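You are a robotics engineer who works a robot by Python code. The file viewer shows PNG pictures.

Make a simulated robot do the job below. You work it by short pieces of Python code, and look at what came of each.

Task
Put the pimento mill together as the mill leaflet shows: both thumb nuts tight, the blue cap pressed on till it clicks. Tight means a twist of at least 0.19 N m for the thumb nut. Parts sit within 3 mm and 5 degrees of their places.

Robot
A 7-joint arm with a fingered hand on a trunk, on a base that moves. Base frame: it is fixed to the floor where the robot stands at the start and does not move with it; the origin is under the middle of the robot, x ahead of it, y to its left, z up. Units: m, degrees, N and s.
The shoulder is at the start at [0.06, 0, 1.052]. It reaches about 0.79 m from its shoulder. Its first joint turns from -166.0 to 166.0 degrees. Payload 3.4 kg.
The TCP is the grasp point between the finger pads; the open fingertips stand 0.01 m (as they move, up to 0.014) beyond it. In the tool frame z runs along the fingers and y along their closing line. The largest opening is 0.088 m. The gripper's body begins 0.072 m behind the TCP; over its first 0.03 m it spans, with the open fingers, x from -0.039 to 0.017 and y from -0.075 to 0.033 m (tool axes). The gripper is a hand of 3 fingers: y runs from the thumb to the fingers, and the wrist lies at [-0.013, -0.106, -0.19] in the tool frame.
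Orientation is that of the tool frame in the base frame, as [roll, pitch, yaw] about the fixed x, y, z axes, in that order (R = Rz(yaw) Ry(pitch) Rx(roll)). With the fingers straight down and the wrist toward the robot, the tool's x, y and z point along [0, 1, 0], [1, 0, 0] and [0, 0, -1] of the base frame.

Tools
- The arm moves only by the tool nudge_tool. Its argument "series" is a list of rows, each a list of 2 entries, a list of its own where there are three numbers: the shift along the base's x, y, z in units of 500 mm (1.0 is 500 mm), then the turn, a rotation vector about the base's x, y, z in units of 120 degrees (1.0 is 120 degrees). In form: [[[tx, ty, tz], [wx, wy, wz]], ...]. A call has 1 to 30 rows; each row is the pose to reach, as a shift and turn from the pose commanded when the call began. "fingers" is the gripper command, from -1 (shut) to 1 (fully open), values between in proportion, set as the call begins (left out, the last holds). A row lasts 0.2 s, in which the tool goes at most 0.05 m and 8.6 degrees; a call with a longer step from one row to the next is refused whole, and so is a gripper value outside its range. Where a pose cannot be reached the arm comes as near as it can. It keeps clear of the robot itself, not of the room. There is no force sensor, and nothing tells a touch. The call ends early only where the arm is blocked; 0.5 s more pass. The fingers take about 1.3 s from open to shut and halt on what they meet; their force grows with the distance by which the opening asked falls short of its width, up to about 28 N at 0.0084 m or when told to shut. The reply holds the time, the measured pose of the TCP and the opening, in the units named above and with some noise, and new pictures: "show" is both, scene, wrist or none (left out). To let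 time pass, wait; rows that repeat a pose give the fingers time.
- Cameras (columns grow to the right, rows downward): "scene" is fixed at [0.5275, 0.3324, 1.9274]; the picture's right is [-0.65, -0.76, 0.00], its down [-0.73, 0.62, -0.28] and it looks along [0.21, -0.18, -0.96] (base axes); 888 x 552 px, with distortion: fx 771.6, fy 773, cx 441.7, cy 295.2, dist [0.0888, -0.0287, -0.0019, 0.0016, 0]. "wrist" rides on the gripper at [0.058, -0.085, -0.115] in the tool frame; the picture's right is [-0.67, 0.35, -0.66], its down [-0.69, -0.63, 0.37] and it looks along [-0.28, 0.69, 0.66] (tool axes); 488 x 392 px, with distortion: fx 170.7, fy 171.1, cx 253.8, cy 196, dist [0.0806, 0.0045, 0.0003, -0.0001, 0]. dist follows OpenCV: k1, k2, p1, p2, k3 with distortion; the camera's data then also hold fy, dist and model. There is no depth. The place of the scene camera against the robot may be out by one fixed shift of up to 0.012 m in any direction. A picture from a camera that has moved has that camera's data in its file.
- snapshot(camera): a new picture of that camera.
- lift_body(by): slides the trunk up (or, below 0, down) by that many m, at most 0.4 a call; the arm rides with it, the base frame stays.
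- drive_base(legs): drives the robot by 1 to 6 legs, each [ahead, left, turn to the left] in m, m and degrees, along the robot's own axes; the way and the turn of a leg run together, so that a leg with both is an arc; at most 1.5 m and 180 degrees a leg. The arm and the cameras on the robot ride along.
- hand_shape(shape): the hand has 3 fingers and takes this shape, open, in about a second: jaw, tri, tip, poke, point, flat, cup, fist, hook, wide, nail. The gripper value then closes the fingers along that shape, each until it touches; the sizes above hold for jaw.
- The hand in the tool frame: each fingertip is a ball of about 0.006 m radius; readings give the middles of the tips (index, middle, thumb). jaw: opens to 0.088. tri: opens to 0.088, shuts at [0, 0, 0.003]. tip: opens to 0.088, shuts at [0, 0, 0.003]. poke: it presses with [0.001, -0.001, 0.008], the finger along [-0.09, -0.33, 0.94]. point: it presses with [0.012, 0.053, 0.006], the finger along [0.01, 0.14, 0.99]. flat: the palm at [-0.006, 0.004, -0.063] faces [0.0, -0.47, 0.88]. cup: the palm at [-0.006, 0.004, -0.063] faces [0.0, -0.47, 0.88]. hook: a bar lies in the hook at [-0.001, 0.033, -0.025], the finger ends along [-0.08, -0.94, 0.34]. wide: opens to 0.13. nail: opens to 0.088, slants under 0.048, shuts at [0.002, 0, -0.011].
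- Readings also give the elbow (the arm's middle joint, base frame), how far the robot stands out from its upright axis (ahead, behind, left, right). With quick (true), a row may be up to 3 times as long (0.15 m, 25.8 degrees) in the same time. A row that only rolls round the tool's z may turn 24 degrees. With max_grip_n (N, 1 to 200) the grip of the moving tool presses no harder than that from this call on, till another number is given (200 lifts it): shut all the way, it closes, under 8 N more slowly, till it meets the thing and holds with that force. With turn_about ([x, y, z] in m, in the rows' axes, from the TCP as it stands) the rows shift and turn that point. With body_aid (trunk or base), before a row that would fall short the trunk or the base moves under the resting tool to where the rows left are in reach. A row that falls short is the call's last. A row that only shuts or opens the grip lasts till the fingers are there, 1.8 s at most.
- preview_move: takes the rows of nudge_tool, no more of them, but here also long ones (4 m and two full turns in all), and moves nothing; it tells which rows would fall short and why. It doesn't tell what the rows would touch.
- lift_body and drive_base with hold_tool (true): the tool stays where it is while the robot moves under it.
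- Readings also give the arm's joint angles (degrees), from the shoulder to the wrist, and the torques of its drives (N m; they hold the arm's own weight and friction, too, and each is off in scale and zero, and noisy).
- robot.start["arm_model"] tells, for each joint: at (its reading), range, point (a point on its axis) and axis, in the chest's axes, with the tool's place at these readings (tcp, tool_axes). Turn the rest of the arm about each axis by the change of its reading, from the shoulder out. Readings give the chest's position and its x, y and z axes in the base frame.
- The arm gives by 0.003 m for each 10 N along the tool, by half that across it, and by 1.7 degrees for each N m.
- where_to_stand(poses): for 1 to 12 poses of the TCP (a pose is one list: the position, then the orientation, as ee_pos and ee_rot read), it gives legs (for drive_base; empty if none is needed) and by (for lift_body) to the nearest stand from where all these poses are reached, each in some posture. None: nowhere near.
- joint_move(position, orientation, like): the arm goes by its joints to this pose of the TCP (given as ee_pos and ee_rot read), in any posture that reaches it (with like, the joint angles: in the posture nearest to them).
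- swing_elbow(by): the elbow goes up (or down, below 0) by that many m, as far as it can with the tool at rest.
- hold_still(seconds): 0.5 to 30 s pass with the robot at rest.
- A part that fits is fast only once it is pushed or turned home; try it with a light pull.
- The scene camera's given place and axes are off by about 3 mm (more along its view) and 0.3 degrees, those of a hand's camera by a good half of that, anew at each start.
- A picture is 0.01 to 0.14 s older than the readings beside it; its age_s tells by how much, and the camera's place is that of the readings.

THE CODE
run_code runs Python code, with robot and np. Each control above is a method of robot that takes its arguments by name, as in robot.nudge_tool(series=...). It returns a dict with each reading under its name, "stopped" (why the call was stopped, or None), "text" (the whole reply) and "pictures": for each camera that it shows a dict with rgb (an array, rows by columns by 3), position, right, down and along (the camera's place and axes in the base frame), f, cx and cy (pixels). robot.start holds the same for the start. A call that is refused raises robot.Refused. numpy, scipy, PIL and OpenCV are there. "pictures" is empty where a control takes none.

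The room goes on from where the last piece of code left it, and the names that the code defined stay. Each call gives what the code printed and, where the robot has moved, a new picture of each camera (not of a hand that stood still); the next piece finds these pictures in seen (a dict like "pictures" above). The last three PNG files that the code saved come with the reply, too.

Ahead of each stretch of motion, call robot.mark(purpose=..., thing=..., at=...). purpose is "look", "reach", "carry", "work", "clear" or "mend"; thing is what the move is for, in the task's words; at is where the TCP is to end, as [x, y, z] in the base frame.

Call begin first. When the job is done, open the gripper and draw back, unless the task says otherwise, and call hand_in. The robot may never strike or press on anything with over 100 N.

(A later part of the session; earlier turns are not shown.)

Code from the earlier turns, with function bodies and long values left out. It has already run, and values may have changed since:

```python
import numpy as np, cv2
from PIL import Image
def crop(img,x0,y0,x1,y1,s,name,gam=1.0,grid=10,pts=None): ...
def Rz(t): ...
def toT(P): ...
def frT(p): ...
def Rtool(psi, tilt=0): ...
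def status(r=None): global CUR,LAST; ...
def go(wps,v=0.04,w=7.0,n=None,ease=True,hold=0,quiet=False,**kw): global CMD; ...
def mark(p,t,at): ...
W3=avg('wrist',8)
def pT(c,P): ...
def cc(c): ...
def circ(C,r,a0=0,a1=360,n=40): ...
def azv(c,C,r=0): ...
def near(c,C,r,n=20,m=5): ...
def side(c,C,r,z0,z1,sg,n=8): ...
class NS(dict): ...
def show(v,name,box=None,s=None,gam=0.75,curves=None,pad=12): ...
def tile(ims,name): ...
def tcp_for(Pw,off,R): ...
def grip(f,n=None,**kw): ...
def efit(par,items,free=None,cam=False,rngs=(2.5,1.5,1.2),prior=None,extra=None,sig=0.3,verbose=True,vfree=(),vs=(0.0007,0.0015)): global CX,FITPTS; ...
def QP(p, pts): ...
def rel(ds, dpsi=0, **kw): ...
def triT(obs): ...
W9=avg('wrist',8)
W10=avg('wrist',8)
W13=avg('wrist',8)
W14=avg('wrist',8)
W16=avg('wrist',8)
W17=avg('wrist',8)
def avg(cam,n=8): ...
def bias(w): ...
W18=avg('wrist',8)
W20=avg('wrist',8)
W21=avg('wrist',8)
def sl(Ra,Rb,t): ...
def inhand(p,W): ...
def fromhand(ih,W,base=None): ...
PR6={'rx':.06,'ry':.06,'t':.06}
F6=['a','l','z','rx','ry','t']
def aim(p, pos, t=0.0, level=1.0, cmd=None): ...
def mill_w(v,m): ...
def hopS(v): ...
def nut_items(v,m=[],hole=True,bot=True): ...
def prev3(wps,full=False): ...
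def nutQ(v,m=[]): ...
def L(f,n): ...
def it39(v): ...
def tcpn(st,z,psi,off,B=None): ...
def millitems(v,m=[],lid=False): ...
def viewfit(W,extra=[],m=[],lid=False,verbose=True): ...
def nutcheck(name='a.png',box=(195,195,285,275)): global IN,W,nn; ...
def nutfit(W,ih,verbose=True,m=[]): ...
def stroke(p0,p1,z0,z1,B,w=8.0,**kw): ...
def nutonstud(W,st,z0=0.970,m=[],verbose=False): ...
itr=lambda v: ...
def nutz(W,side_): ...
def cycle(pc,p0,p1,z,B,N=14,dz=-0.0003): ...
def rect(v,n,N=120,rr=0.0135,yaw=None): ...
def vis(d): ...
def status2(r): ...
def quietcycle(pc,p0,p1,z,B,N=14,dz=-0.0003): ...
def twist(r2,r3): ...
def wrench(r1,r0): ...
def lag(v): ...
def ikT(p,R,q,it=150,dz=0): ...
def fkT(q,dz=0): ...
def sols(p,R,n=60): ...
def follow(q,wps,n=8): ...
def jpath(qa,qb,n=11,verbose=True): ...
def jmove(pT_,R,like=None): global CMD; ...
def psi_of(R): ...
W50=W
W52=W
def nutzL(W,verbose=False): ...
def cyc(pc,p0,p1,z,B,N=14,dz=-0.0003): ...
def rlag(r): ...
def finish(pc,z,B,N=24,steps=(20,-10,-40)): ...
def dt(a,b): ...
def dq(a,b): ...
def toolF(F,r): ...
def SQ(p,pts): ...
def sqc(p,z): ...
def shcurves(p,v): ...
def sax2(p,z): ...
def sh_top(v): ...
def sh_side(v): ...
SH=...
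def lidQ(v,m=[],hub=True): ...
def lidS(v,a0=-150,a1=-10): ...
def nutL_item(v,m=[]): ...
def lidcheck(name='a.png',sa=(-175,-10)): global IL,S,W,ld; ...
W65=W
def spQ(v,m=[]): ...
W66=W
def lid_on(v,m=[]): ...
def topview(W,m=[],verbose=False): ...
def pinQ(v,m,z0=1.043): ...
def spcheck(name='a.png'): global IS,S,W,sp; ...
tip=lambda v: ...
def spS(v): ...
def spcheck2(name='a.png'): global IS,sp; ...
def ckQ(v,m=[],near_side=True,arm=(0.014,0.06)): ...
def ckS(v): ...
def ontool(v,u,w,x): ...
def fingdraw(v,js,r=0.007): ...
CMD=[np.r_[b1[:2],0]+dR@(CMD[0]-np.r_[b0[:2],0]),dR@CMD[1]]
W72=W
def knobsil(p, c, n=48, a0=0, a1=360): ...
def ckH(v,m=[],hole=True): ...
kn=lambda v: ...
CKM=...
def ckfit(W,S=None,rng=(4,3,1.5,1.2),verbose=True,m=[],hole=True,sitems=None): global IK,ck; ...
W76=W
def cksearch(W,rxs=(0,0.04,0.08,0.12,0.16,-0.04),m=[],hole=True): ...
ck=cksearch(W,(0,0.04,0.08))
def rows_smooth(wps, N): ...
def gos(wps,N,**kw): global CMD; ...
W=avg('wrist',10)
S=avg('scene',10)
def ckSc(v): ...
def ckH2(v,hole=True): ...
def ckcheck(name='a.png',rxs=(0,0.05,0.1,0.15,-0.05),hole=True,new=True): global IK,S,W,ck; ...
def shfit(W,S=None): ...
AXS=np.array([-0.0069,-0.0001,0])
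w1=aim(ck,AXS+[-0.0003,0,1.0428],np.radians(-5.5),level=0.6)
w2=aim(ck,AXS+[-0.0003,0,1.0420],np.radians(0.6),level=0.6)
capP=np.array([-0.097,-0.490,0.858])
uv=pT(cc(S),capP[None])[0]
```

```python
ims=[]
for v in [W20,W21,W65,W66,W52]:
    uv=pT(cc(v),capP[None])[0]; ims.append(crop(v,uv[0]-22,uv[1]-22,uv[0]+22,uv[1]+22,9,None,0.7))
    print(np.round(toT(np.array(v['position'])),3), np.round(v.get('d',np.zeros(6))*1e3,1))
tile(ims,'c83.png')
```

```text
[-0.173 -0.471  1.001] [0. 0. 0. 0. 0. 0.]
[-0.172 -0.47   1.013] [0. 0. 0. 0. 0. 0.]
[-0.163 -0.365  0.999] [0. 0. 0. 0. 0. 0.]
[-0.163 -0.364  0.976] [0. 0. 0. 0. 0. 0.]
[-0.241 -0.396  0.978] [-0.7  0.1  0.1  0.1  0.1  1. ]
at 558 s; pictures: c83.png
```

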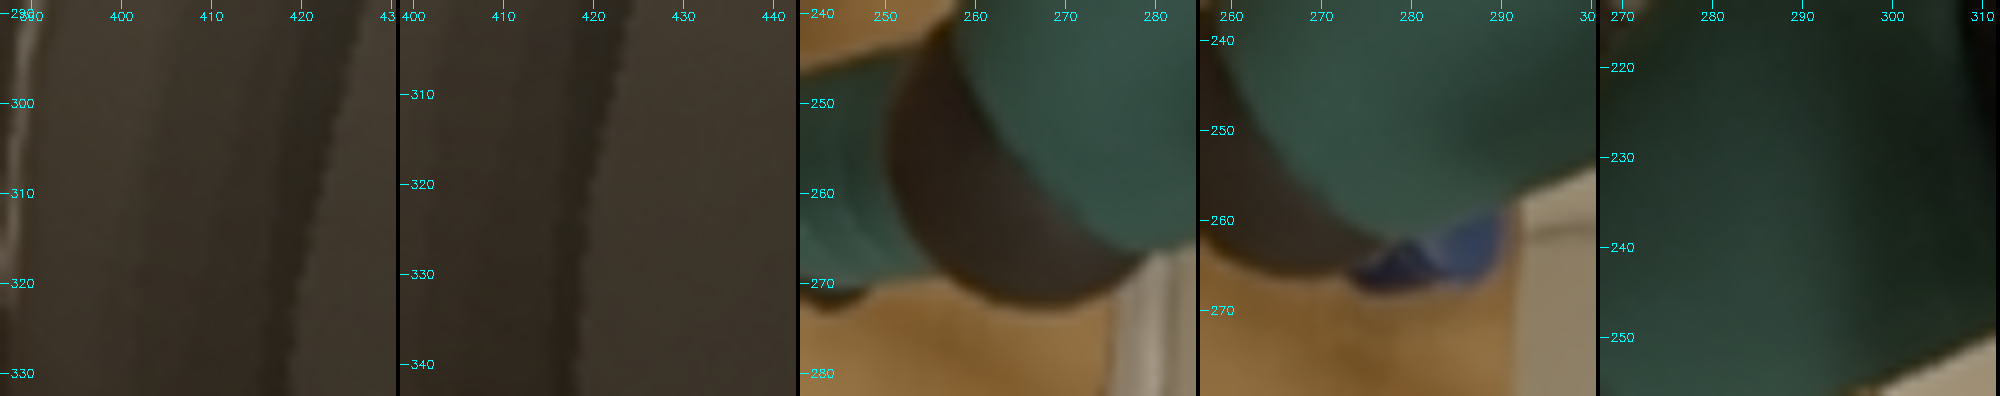

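```python
ims=[]
for v in [W3,W9,W10,W13,W14,W16,W17,W18,W50,W72,W76,W66]:
    uv=pT(cc(v),capP[None])[0]; a=crop(v,uv[0]-16,uv[1]-16,uv[0]+16,uv[1]+16,10,None,0.7); ims.append(cv2.resize(a,(320,320)))
    print(np.round(toT(np.array(v['position'])),3), np.round(v.get('d',np.zeros(6))*1e3,1))
Image.fromarray(np.vstack([np.hstack(ims[:4]),np.hstack(ims[4:8]),np.hstack(ims[8:])])).save('c84.png')
```

```text
[-0.162 -0.29   1.031] [ 0.2  0.5 -0.2 -0.2  1.1  0.2]
[-0.091 -0.403  1.141] [ 0.6  0.7  1.2  1.3 -0.9  1.9]
[-0.093 -0.399  1.089] [-0.1  0.6 -0.2  0.6 -0.4  0.7]
[-0.004 -0.269  1.03 ] [ 0.3  0.3  0.5  0.3  2.6 -0.4]
[ 0.001 -0.256  0.974] [-0.5  0.1 -0.7 -1.6  2.7 -2.9]
[-0.013 -0.271  1.023] [ 1.1  0.5  0.5  1.3  2.2 -1.8]
[ 0.    -0.252  1.02 ] [ 1.6  0.5 -0.4  1.6  2.3 -1.8]
[-0.016 -0.251  0.974] [ 0.6  0.  -0.8  0.5  2.3  0.1]
[-0.241 -0.399  1.08 ] [-0.7 -0.3  0.1  0.4 -0.1 -1. ]
[-0.292 -0.249  1.003] [-0.7 -0.4 -0.4  0.7 -0.3 -0.7]
[-0.293 -0.236  0.992] [0. 0. 0. 0. 0. 0.]
[-0.163 -0.364  0.976] [0. 0. 0. 0. 0. 0.]
at 558 s; pictures: c84.png
```

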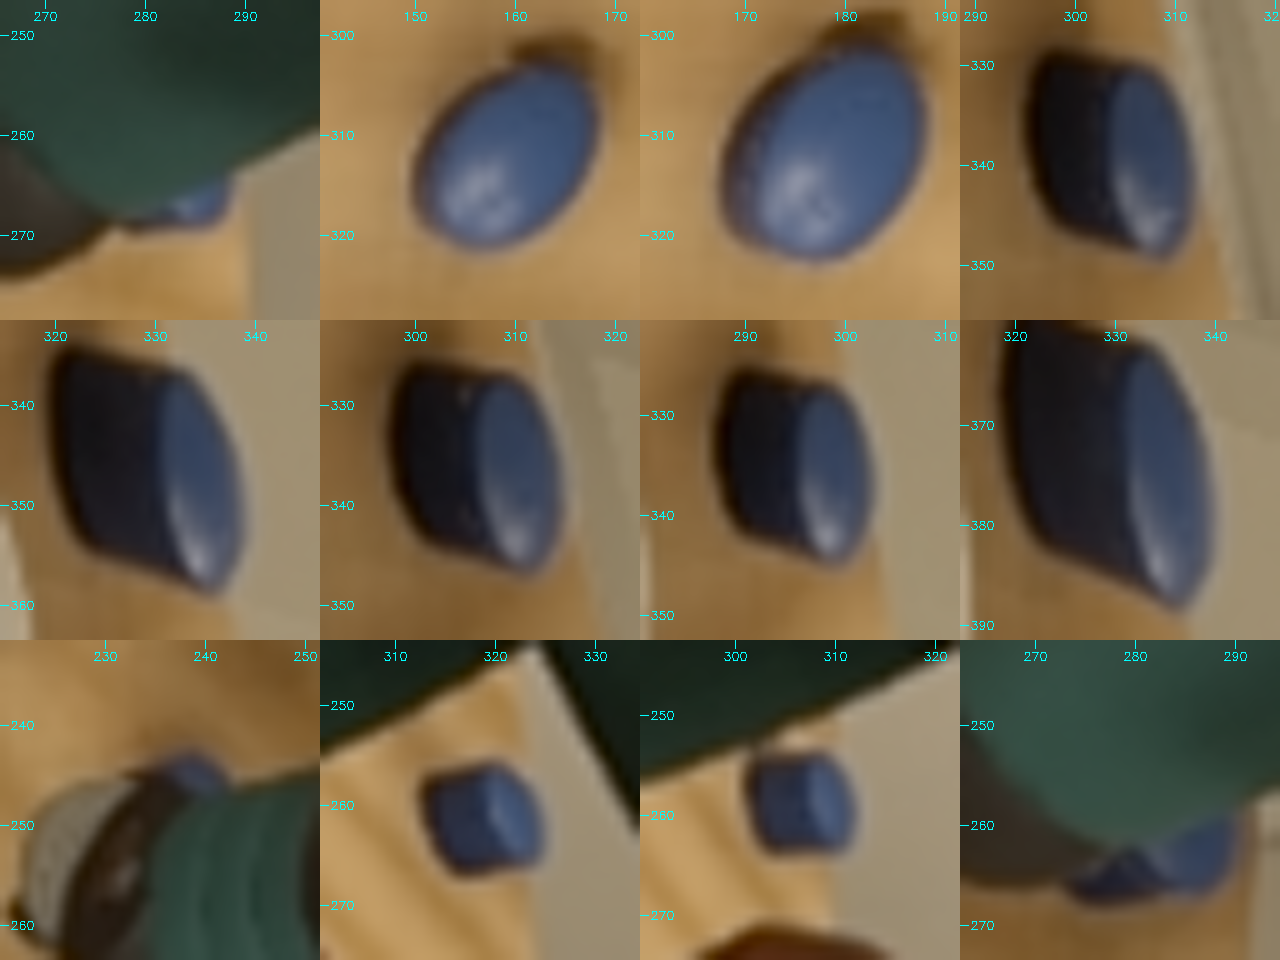

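```python
CAP=NS(a=-0.097,l=-0.490,z=0.848,r=0.009,h=0.013,dm=0.002,t=0.0,rx=0.0,ry=0.0)
def capsil(p,c,n=60):
    # silhouette (convex hull) of a cylinder with a dome; origin at the bottom centre
    pts=[circ((0,0,0),p.r,0,360,73),circ((0,0,p.h),p.r,0,360,73)]
    for k in (0.85,0.7,0.5,0.3): pts.append(circ((0,0,p.h+p.dm*(1-k*k)),p.r*k,0,360,49))
    return QP(p,np.vstack(pts))
def capQ(v,m=[],dome=True):
    o={'mask':m,'minG':3}
    loc=lambda p,q:QP(p,q-[p.a,p.l,p.z])
    it=[(v,lambda p,c:loc(p,near(c,(p.a,p.l,p.z),p.r,22,8)),o)]
    it+=[(v,lambda p,c,sg=sg:loc(p,side(c,(p.a,p.l,p.z),p.r,p.z,p.z+p.h,sg,8)),o) for sg in(1,-1)]
    it+=[(v,lambda p,c:loc(p,near(c,(p.a,p.l,p.z+p.h),p.r,16,20)),{**o,'w':.4,'ch':(0,0,1)})]
    def domesil(p,c):
        C=toT(c['position']); out=[]
        az,h=azv(c,(p.a,p.l,p.z+p.h),p.r); el=(C[2]-p.z-p.h)/np.hypot(C[0]-p.a,C[1]-p.l)
        # paraboloid dome z=dm(1-k^2): silhouette where slope along the view equals el
        x0=min(el*p.r*p.r/(2*max(p.dm,1e-4)),1.0)
        for y in np.linspace(-0.95,0.95,20)*p.r:
            x=min(x0,np.sqrt(p.r**2-y*y)); out.append([x,y,p.h+p.dm*(1-(x*x+y*y)/p.r**2)])
        return QP(p,np.array(out)@Rz(np.radians(az+180)).T)
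    if dome: it+=[(v,domesil,o)]
    return it
vs=[W9,W10,W13,W14,W16,W17,W72]
items=sum([capQ(v) for v in vs],[])+capQ(S)
for v in vs: v['d0']=v['d'].copy(); v['mask0']=v.get('mask'); v['mask']=[]
CAP=efit(CAP,items,free=['a','l','z','r','h','dm'],rngs=(3,2,1.2),prior={'z':0.001})
ims=[cv2.resize(show(v,None,tuple(int(x) for x in np.r_[pT(cc(v),capP[None])[0]-16,pT(cc(v),capP[None])[0]+16]),10,0.7),(320,320)) for v in vs+[S]]
Image.fromarray(np.vstack([np.hstack(ims[:4]),np.hstack(ims[4:8])])).save('c85.png')
```

```text
cost 32.9 a=-0.0956(0.04) l=-0.4921(0.07) z=0.8482(0.10) r=0.0087(0.04) h=0.0128(0.14) dm=0.0038(0.25)
res 0:22/-0.10/0.13 1:8/-0.20/0.11 2:8/0.33/0.19 3:14/-0.00/0.49 4:20/-0.05/0.13 5:21/-0.01/0.13 6:8/0.01/0.14 7:8/0.20/0.25 8:16/0.25/0.26 9:19/-0.14/0.07 10:22/-0.03/0.13 11:7/-0.09/0.05 12:8/-0.03/0.07 13:16/0.21/0.16 14:20/0.10/0.08 15:22/0.13/0.10 16:7/-0.08/0.04 17:8/-0.08/0.07 18:15/0.28/0.16 19:20/-0.11/0.12 20:22/-0.05/0.13 21:7/-0.04/0.48 22:8/-0.04/0.06 23:16/0.20/0.21 24:20/0.27/0.12 25:22/-0.05/0.18 26:7/-0.01/0.53 27:8/-0.18/0.08 28:16/0.10/0.31 29:20/0.03/0.10 30:22/0.11/0.13 31:8/-0.15/0.11 32:8/-0.22/0.06 33:16/0.04/0.32 34:20/0.11/0.12 35:22/0.21/0.06 36:8/0.03/0.02 37:8/0.13/0.05 38:16/0.32/0.33 39:20/-0.09/0.07
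at 558 s; pictures: c85.png
```

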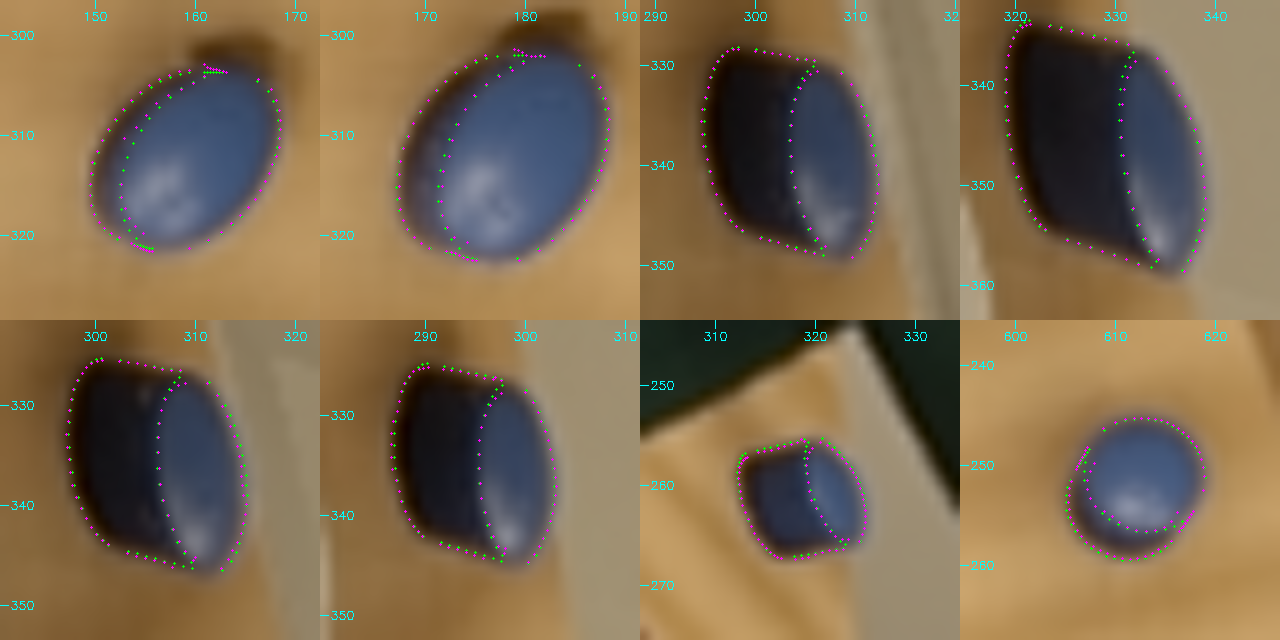

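```python
c=toT(CMD[0]); R0=CMD[1]
mark('clear','crank',c+[-0.004,0,0.05])
grip(-0.17)
W=avg('wrist',6); S=avg('scene',6)
capT=np.array([CAP.a,CAP.l,CAP.z])
hov=tcp_for(capT+[0,0,0.0075+0.035],[-0.003,0,0.003],Rtool(-22))
path=[(c+[-0.002,0.002,0.03],R0),(c+[-0.015,-0.01,0.065],sl(R0,Rtool(0),0.3)),((-0.06,-0.11,1.12),sl(R0,Rtool(-4),0.75)),((-0.088,-0.33,1.05),Rtool(-14)),(hov+[0,0.012,0.04],Rtool(-21)),(hov,Rtool(-22))]
print(hov,prev3(path))
tile([crop(W,195,195,320,310,7,None,0.55),crop(S,215,195,330,280,8,None,0.7)],'c86.png')
```

```text
t 559.4 stop None T [-0.005   0.0042  1.0396] psi 2.11 zax [ 0.0238 -0.4704 -0.8821] err(mm) [ 2.48  1.74 -1.46] open 0.0365
   q [-61.1, 49.7, -53.7, 60.5, 0.3, 56.7, 17.6] tau [-0.43, -11.92, -3.04, -4.75, -0.3, -0.25, 0.05] tips [[0.0049, 0.0245, 0.0029], [-0.0085, 0.0238, 0.0032], [-0.0004, -0.0251, 0.0028]] trunk [-0.529, 0.061]
[-0.0945 -0.4893  0.8937] every row is in reach
at 559 s; pictures: scene, wrist, c86.png
```

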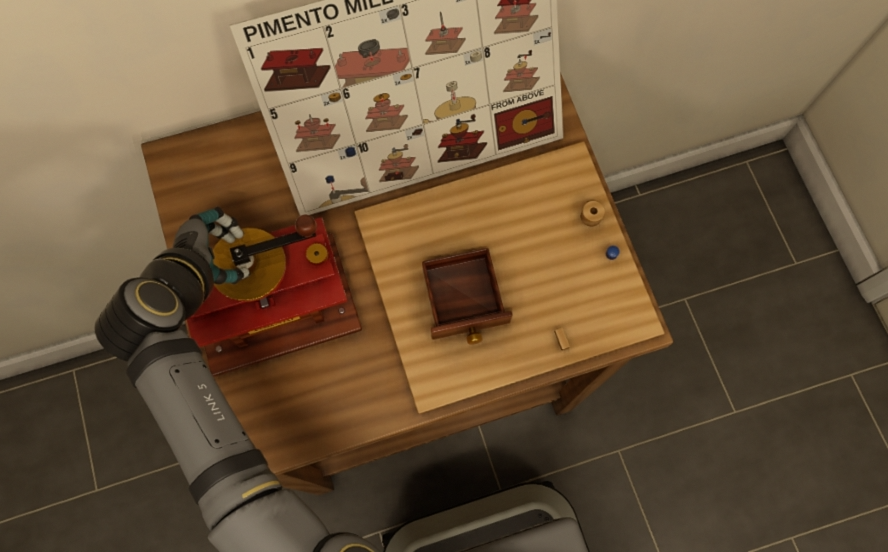

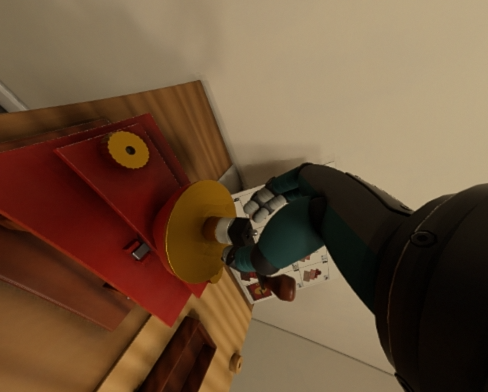

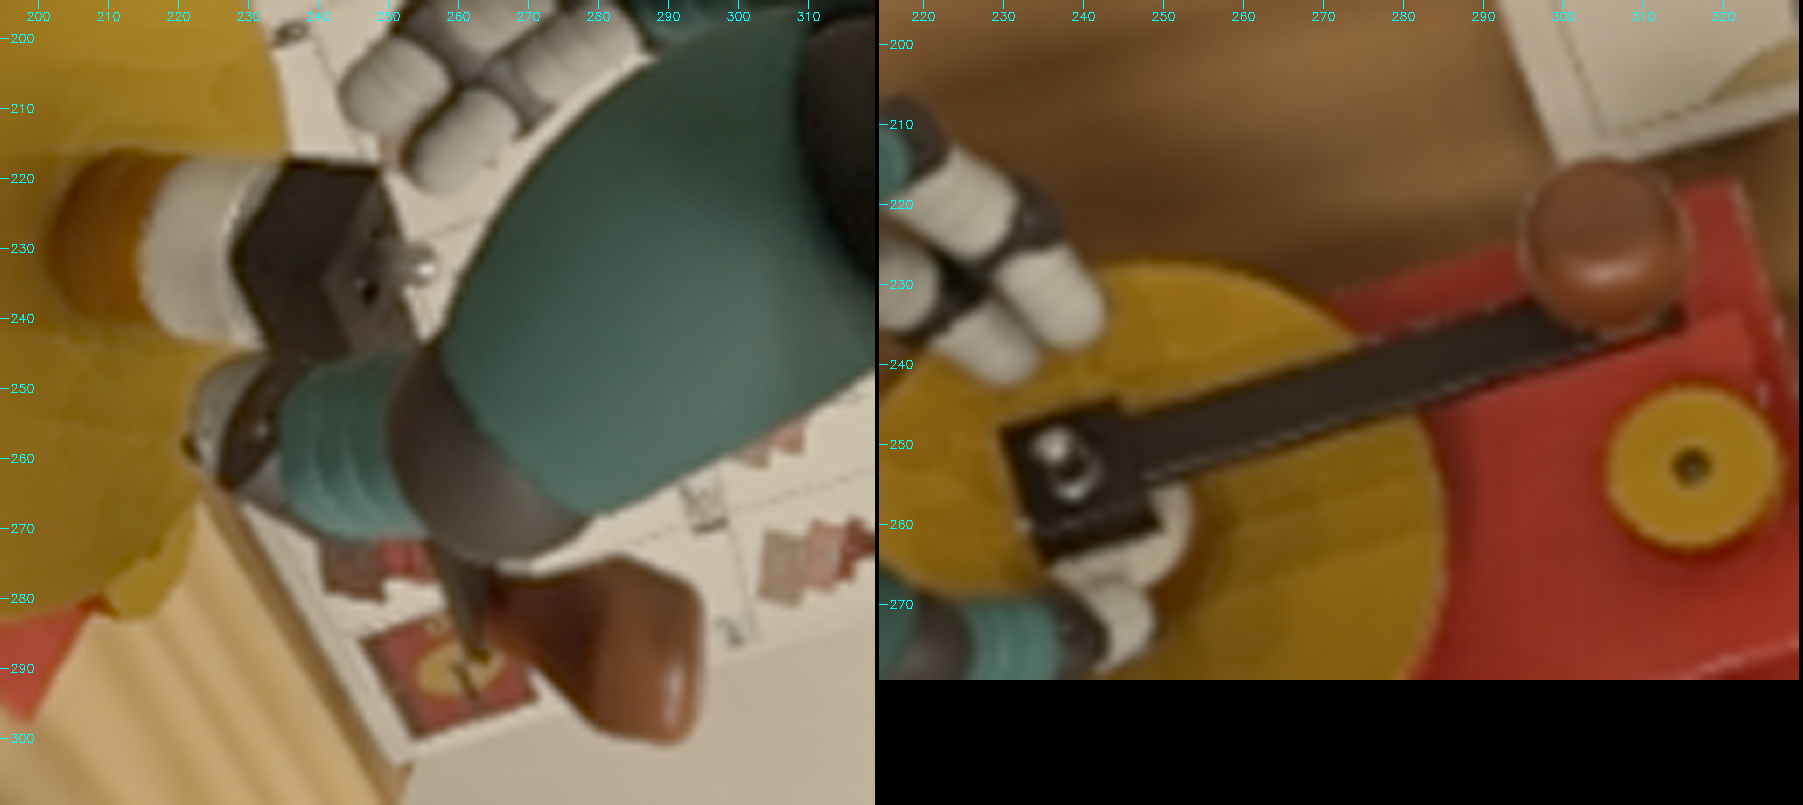

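```python
W82,S82=W,S
W['mask']=[CKM]; W['d']=np.zeros(6); topview(W)
TH82=np.array([(221,246),(232,243),(257,243),(262,226),(275,205),(330,190),(330,245),(281,270),(268,277),(240,274),(221,262)],float)
W['mask']=[TH82]
ck=efit(ck,ckH2(W,False)+ckSc(S),free=F6,prior={'a':0.0015,'l':0.0015,'z':0.0015,**PR6},rngs=(3,1.5,1.0))
print(np.round(np.degrees([ck.rx,ck.ry,ck.t]),1),QP(ck,[0,0,-ck.hh]))
print('pin tip',triT([(W,255.2,233.0),(S,236.0,250.0)]))
tile([show(W,None,(195,205,320,310),8,0.5),show(S,None,(220,195,330,275),8,0.7)],'c87.png')
mark('reach','blue cap',hov-[0,0,0.035])
go(path,v=0.04,w=7)
W=avg('wrist',8); S=avg('scene',8)
Image.fromarray(show(W,None,(150,150,330,320),6,0.7,curves=[circ(capT,CAP.r),circ(capT+[0,0,CAP.h],CAP.r)])).save('c88.png')
```

```text
cost 21.1 a=-0.0071(0.19) l=-0.0005(0.13) z=1.0426(0.18) rx=0.0703(2.83) ry=0.0104(7.47) t=0.0238(3.55)
res 0:8/-0.08/0.10 1:5/-0.05/0.06 2:6/0.02/0.40 3:7/0.07/0.08 6:8/-0.29/0.12 7:35/0.12/0.25 8:8/-0.08/0.10 9:20/0.05/0.12 10:23/-0.02/0.16 11:32/0.05/0.36
[4.  0.6 1.4] [-0.0073  0.0005  1.0287]
pin tip (array([-0.007 ,  0.0007,  1.0507]), [array([ 0.42, -0.69]), array([0.41, 0.43])])
t 564.4 stop None T [-0.0934 -0.4882  0.8935] psi -22.09 zax [-0.0075  0.0001 -1.    ] err(mm) [ 1.14  1.07 -0.25] open 0.0373
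   q [8.8, 37.5, -35.5, 97.6, 69.3, 28.1, -67.0] tau [-0.44, -10.54, -1.47, -4.32, 0.36, -0.17, 0.0] tips [[0.0049, 0.0245, 0.0029], [-0.0085, 0.0238, 0.0032], [-0.0004, -0.0251, 0.0028]] trunk [-0.529, 0.061]
at 564 s; pictures: scene, wrist, c87.png, c88.png
```

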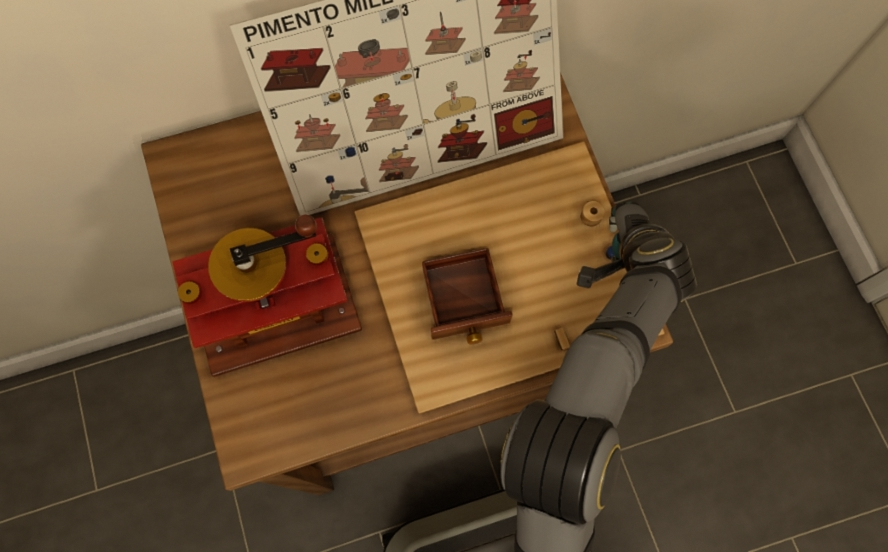

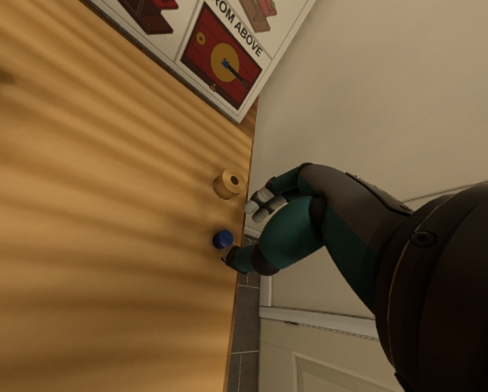

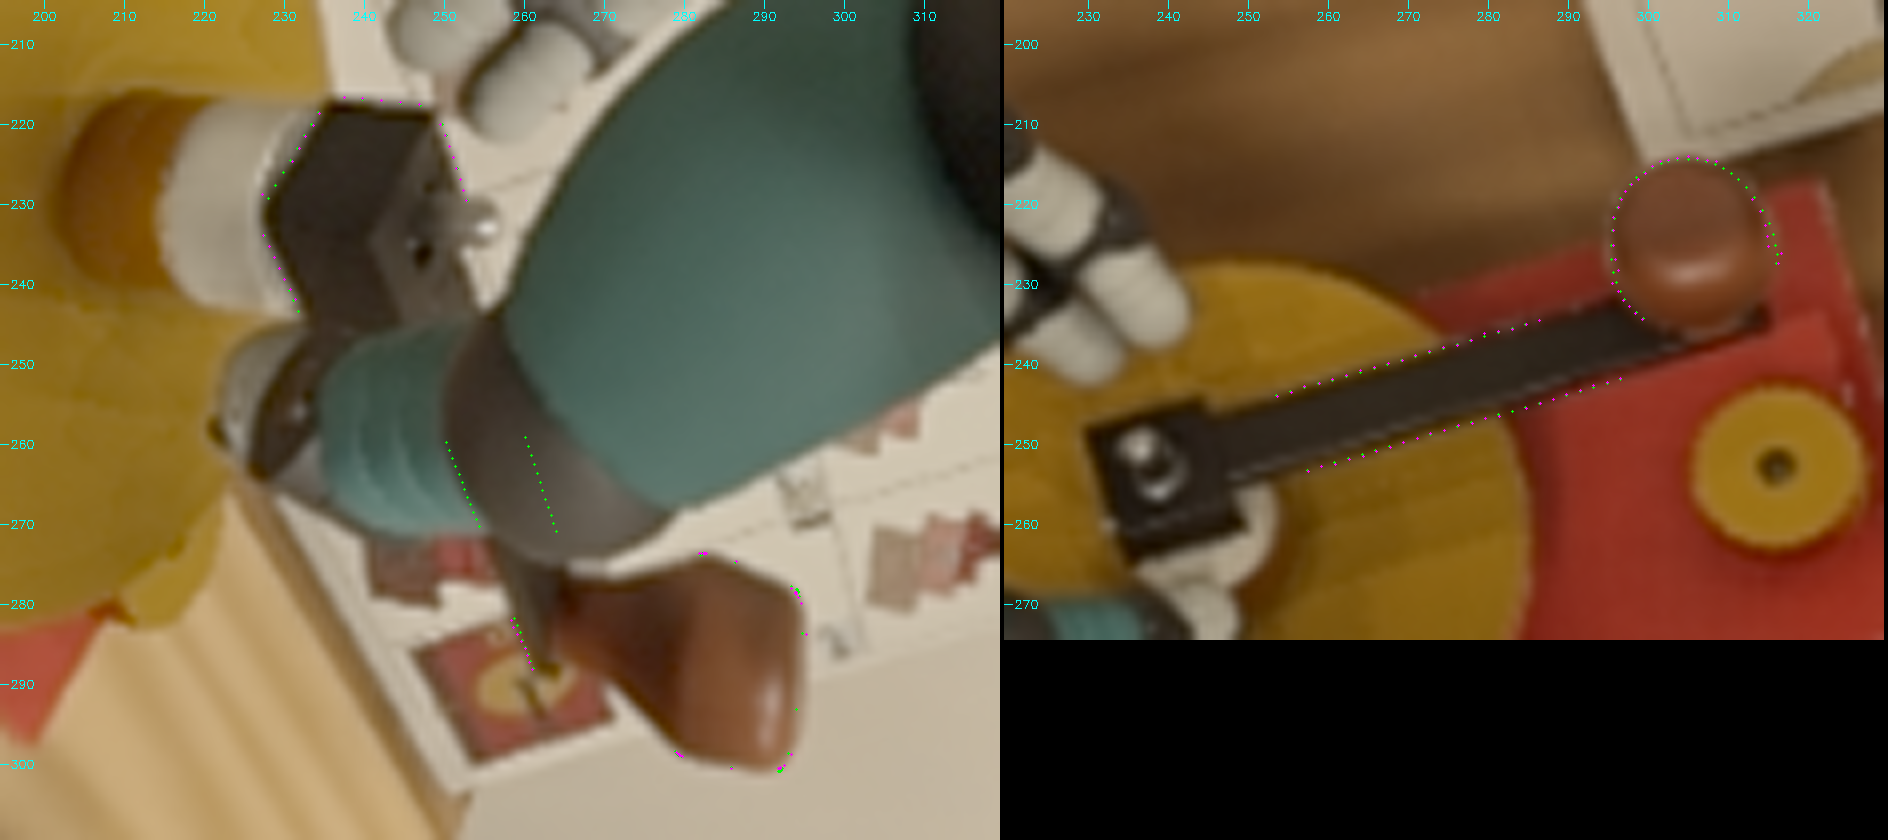

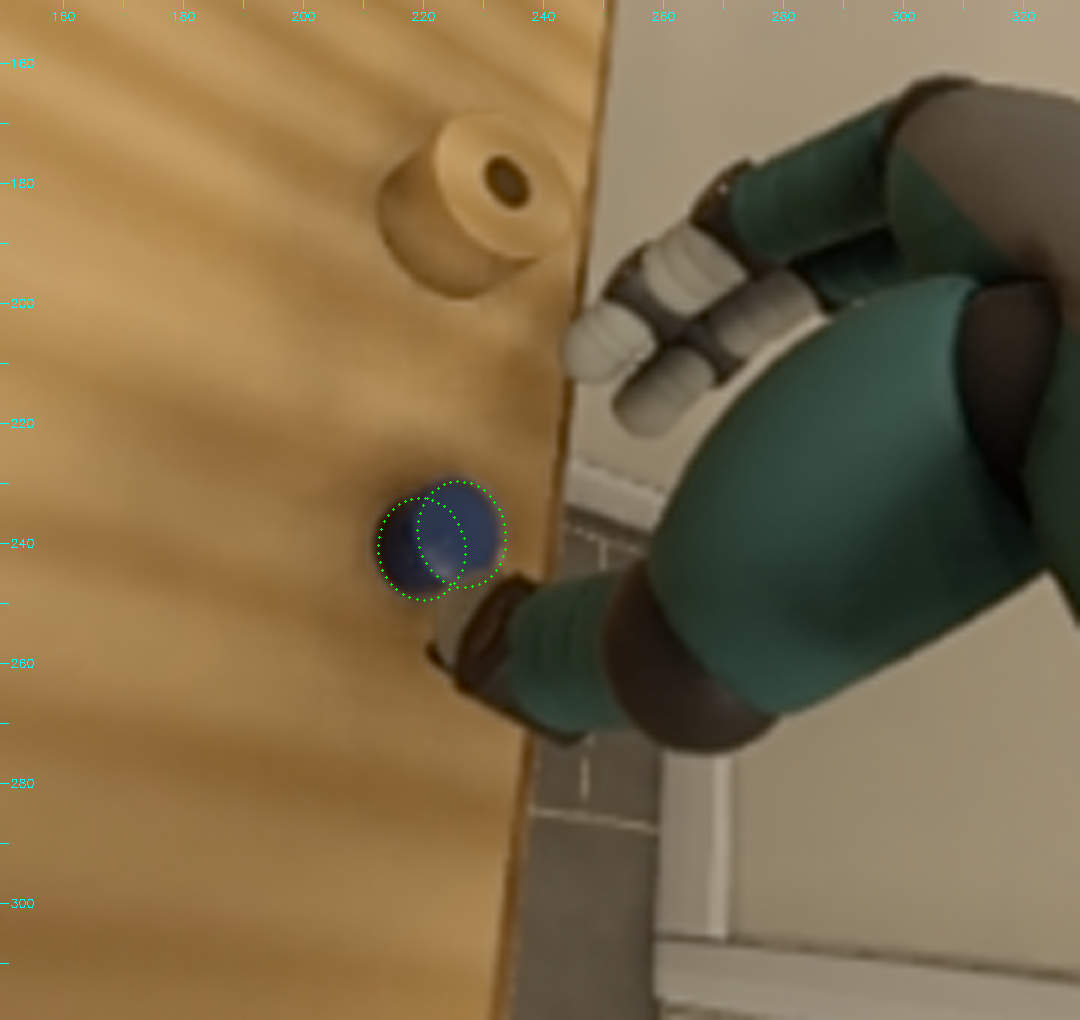

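```python
W88=W; S88=S
TH88=np.array([(219,258),(222,250),(232,244),(257,243),(262,226),(275,205),(330,190),(330,245),(281,270),(268,277),(240,274),(221,262)],float)
W['mask']=[TH88]; W['d']=np.zeros(6)
efit(CAP,capQ(W),free=[],vfree=[W],rngs=(2.5,1.5,1),vs=(0.001,0.001))
b=bias(W); print('bias',b*1e3)
tg=tcp_for(capT+[0,0,0.0072],[-0.002,0,0.003],Rtool(-22))-b
print(tg)
go([(tg+[0,0,0.015],Rtool(-22)),(tg,Rtool(-22))],v=0.012)
W=avg('wrist',8); W['mask']=[TH88]; W['d']=np.zeros(6)
efit(CAP,capQ(W),free=[],vfree=[W],rngs=(2.5,1.5,1),vs=(0.001,0.001))
print('cap bottom in hand',np.round(inhand(CAP,W)[0]*1e3,2),'bias',bias(W)*1e3)
show(W,'c89.png',(200,190,290,280),10,0.7)
```

```text
cost 4.3 
res 0:22/0.06/0.11 1:6/0.25/0.29 2:8/-0.04/0.10 3:16/0.28/0.21 4:19/0.09/0.09
  view d (T, mm, mrad) [-0.62 -0.37  1.1 ] [-0.03  0.01 -0.  ]
bias [0.515  0.7028 0.847 ]
[-0.0954 -0.4909  0.8576]
t 565.8 stop None T [-0.0937 -0.4909  0.8568] psi -22.04 zax [-0.007  -0.0012 -1.    ] err(mm) [ 1.72  0.03 -0.76] open 0.0373
   q [12.3, 41.5, -31.2, 97.9, 78.3, 25.2, -76.4] tau [0.0, -10.85, -1.45, -3.83, 0.22, 0.1, -0.02] tips [[0.0049, 0.0245, 0.0029], [-0.0085, 0.0238, 0.0032], [-0.0004, -0.0251, 0.0028]] trunk [-0.529, 0.061]
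cost 18.9 
res 0:22/0.09/0.11 1:7/0.41/0.50 2:8/-0.34/0.27 3:16/0.37/0.19 4:20/0.15/0.38
  view d (T, mm, mrad) [-1.12  1.3   1.91] [-0.05  0.01 -0.  ]
cap bottom in hand [-2.57  0.22 10.51] bias [0.5977 1.3317 1.1453]
at 566 s; pictures: scene, wrist, c89.png
```

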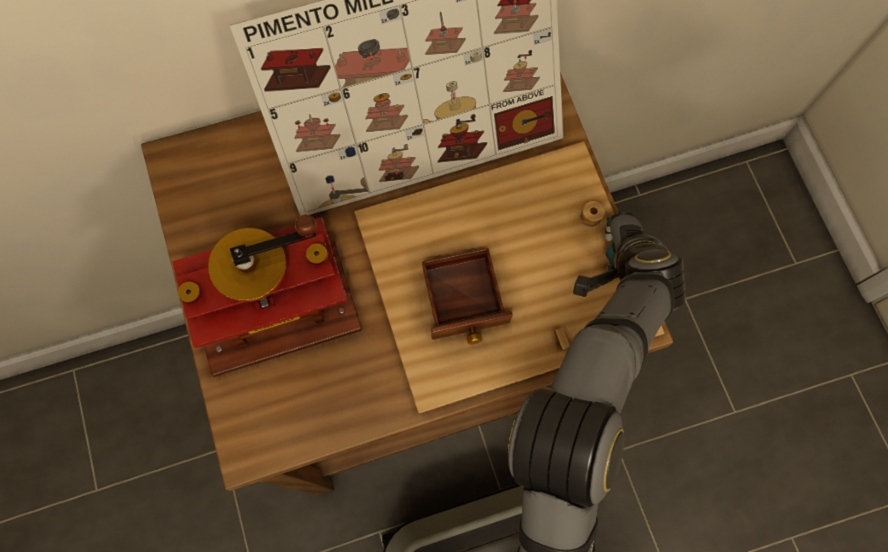

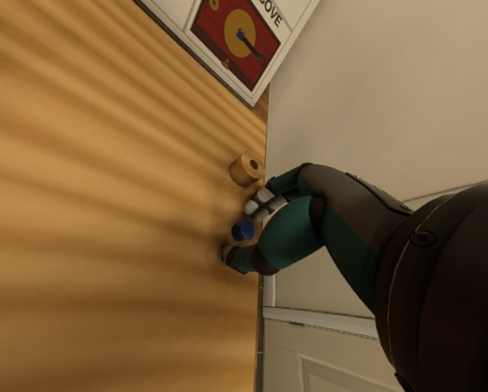

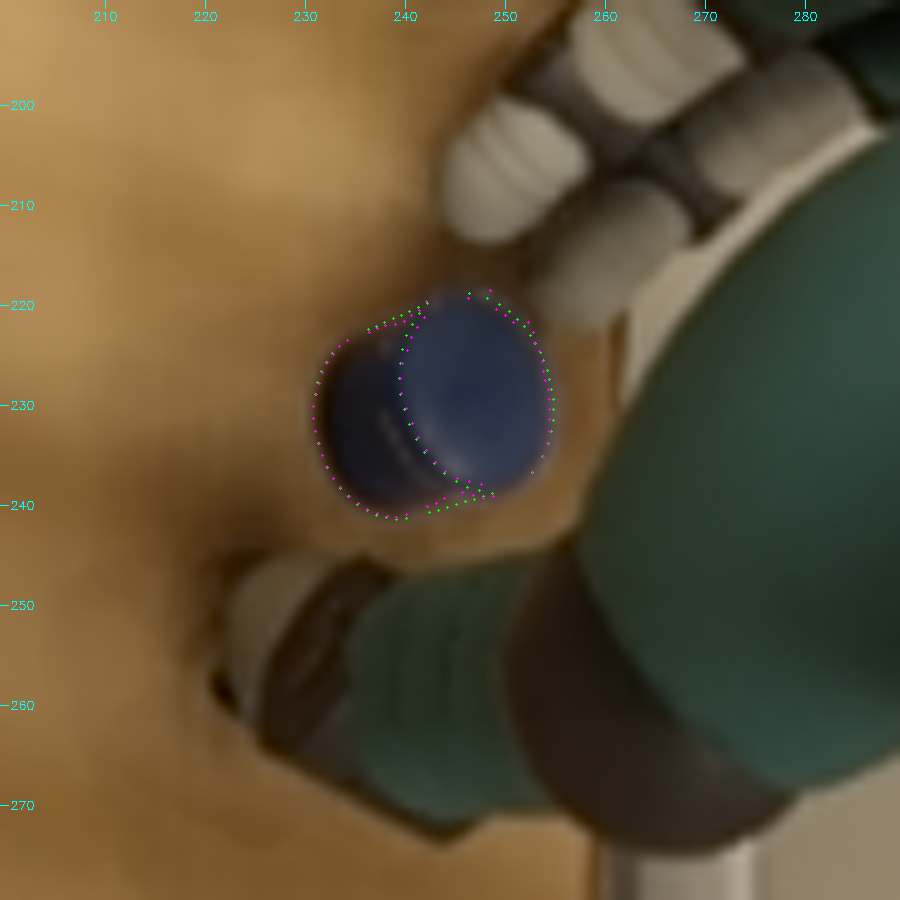

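```python
W89=W
rel([[0,-0.0003,-0.0007]],v=0.004,fingers=-1,max_grip_n=6,hold=1)
r=grip(-1,6)
W=avg('wrist',8); W90=W
Image.fromarray(show(W,None,(200,190,290,280),10,0.7,curves=[circ(capT,CAP.r),circ(capT+[0,0,CAP.h],CAP.r)])).save('c90.png')
```

```text
t 567.7 stop None T [-0.0939 -0.491   0.8567] psi -22.07 zax [-0.0055 -0.0009 -1.    ] err(mm) [ 1.47  0.18 -0.2 ] open 0.0109
   q [12.4, 41.6, -31.1, 97.9, 78.5, 25.2, -76.6] tau [-0.38, -9.0, -1.13, -3.45, 0.03, 0.05, 0.04] tips [[0.0042, 0.0111, 0.0031], [-0.0107, 0.0089, 0.0034], [-0.0001, -0.0147, 0.0019]] trunk [-0.529, 0.061]
   moved(mm) [-0.24 -0.15 -0.14]
t 568.0 stop None T [-0.0938 -0.4911  0.8569] psi -22.08 zax [-0.0047 -0.0012 -1.    ] err(mm) [ 1.55  0.14 -0.04] open 0.0099
   q [12.5, 41.5, -31.1, 97.9, 78.5, 25.1, -76.7] tau [-0.07, -9.39, -0.96, -2.81, 0.11, 0.09, -0.02] tips [[0.0052, 0.0091, 0.0036], [-0.0107, 0.0089, 0.0034], [-0.0007, -0.0146, 0.0027]] trunk [-0.529, 0.061]
at 568 s; pictures: scene, wrist, c90.png
```

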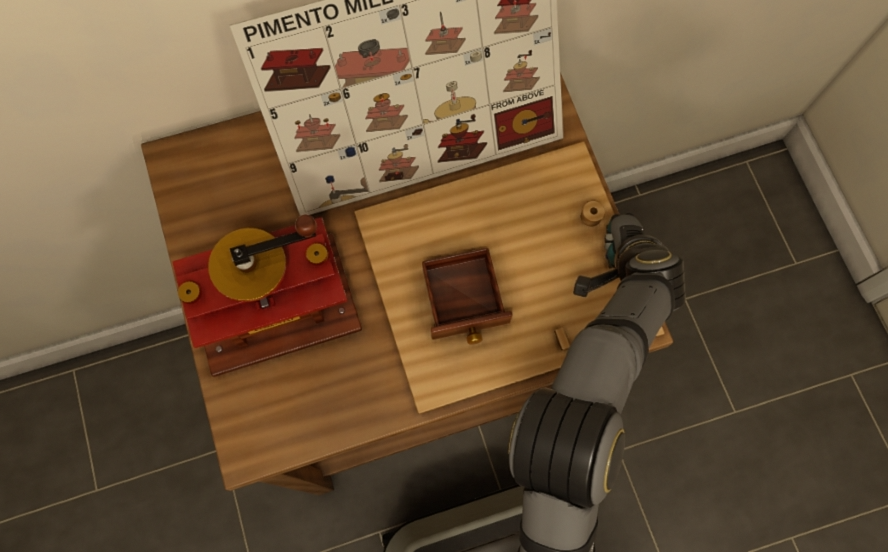

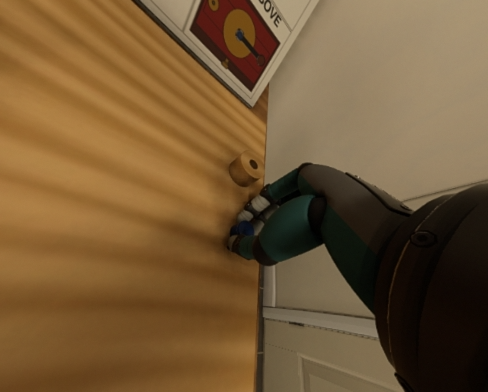

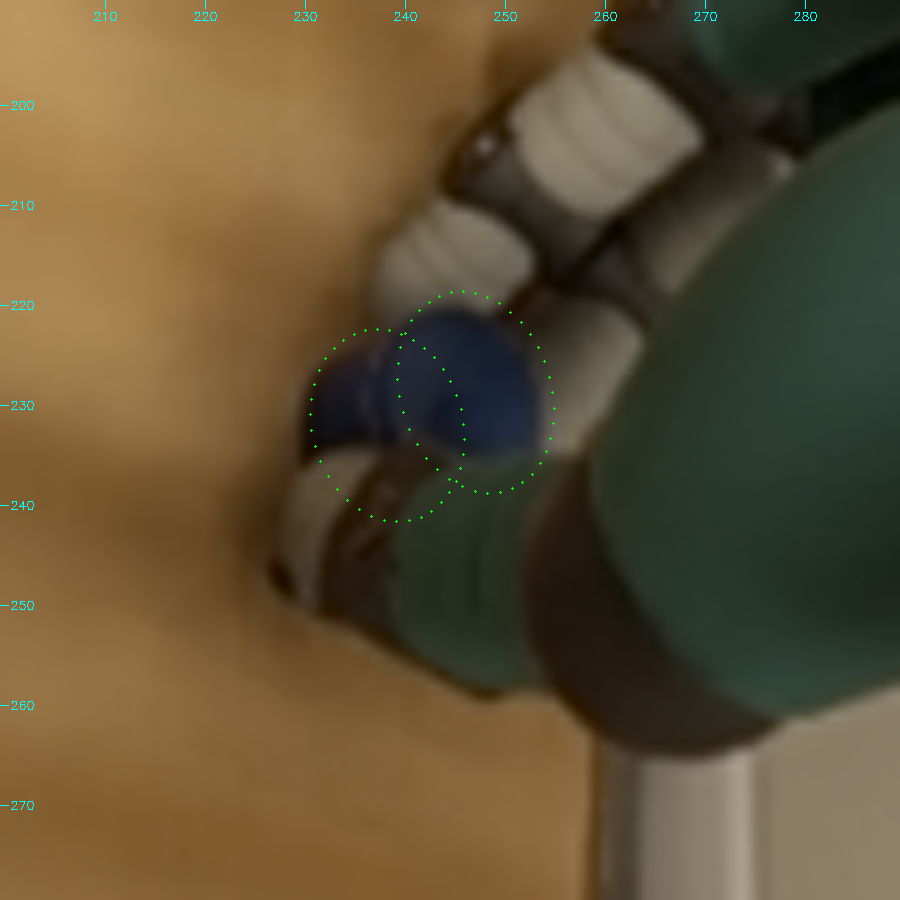

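```python
TH90=np.array([(225,248),(228,235),(232,233),(242,232),(246,234),(257,234),(262,226),(275,205),(330,190),(330,240),(281,263),(268,268),(245,262),(226,252)],float)
FG90=np.array([(235,222),(237,213),(244,203),(258,192),(275,185),(282,205),(265,222),(255,220),(250,219),(244,218)],float)
W['mask']=[TH90]; W['d']=W89['d'].copy()
cp=efit(CAP,capQ(W),free=['a','l'],rngs=(3,1.5,1))
IC=inhand(cp,W); print(np.round(IC[0]*1e3,2))
a0=show(W,None,(215,205,275,255),12,0.6)
PIN=np.array([-0.0070,0.0002,0])
c=toT(CMD[0]); R0=CMD[1]
Rp=Rtool(5)
ov=tcp_for(PIN+[0,0,1.052+0.012],IC[0],Rp)-np.array([0.0012,0.0018,-0.001])
path=[(c+[0,0,0.03],R0),(c+[0,0.02,0.10],Rtool(-20)),((-0.085,-0.33,1.07),Rtool(-12)),((-0.055,-0.12,1.125),Rtool(0)),(ov+[-0.006,-0.012,0.035],Rp),(ov,Rp)]
print(ov,prev3(path))
Image.fromarray(a0).save('c91.png')
```

```text
cost 5.2 a=-0.0973(0.14) l=-0.4912(0.12)
res 0:10/-0.08/0.16 2:6/-0.25/0.31 3:8/0.26/0.33 4:16/-0.05/0.25
[-2.2  -1.62 10.54]
[-0.0068  0.0007  1.0755] every row is in reach
at 568 s; pictures: scene, wrist, c91.png
```

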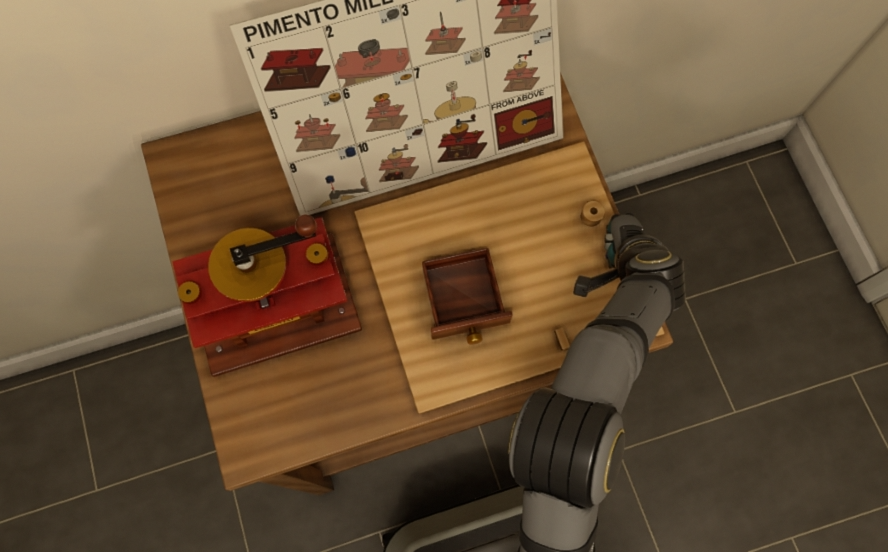

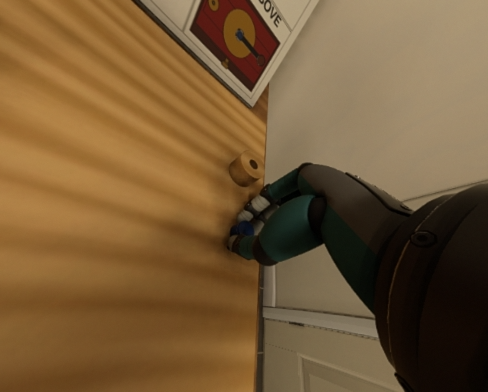

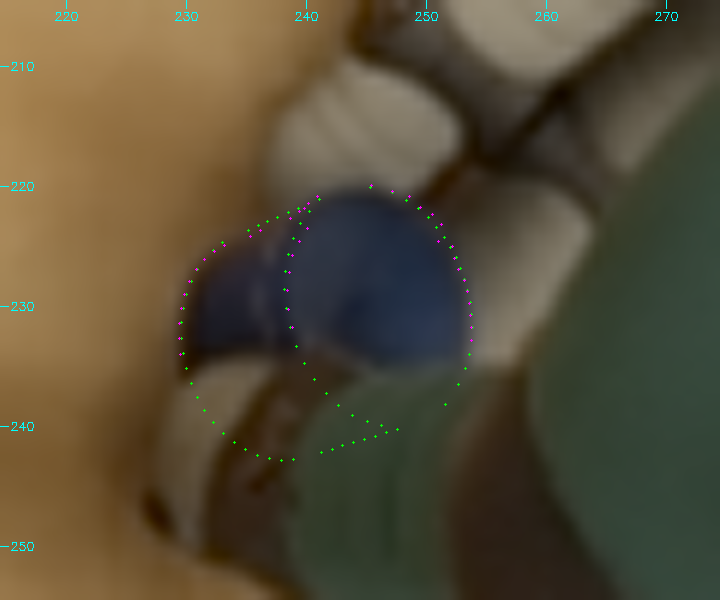

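```python
mark('carry','blue cap',ov-[0,0,0.022])
go(path,v=0.036,w=7)
RFREE=LAST
W=avg('wrist',8); S=avg('scene',8); W92,S92=W,S
W['mask']=[TH90,FG90]; W['d']=np.zeros(6); topview(W,verbose=True)
cp=fromhand(IC,W,CAP); print(cp, bias(W)*1e3)
cur=[QP(cp,circ((0,0,0),CAP.r)),QP(cp,circ((0,0,CAP.h),CAP.r)),circ(PIN+[0,0,1.0505],0.0027,n=12),circ(PIN+[0,0,1.043],0.0027,n=12)]
tile([show(W,None,(195,195,285,280),10,0.6,curves=cur),show(S,None,(205,215,285,285),10,0.8,curves=cur)],'c92.png')
```

```text
t 573.7 stop None T [-0.0048  0.0027  1.0737] psi 4.80 zax [-0.0011 -0.0061 -1.    ] err(mm) [ 1.95  1.98 -1.81] open 0.0088
   q [-53.3, 35.0, -47.7, 69.4, 21.5, 49.1, 5.7] tau [-0.78, -11.21, -2.54, -5.28, -0.03, -0.52, 0.02] tips [[0.0052, 0.0091, 0.0036], [-0.009, 0.0072, 0.004], [-0.0008, -0.0144, 0.0027]] trunk [-0.529, 0.061]
cost 33.7 
res 0:12/0.10/0.06 1:11/0.04/0.09 2:40/-0.03/0.60 3:10/-0.02/0.07 4:30/-0.36/0.19
  view d (T, mm, mrad) [-0.97  0.2   0.32] [ 0.26 -0.1  -1.65]
{'a': np.float64(-0.00724232073814924), 'l': np.float64(0.0005252654345645103), 'z': np.float64(1.0635228915730077), 'r': np.float64(0.008730814126994266), 'h': np.float64(0.012808751981565732), 'dm': np.float64(0.003801622462645633), 't': np.float64(0.4676350551909585), 'rx': np.float64(-0.0026571626254491203), 'ry': np.float64(-0.0026473325503765096)} [ 0.9804  2.1797 -1.4924]
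at 574 s; pictures: scene, wrist, c92.png
```

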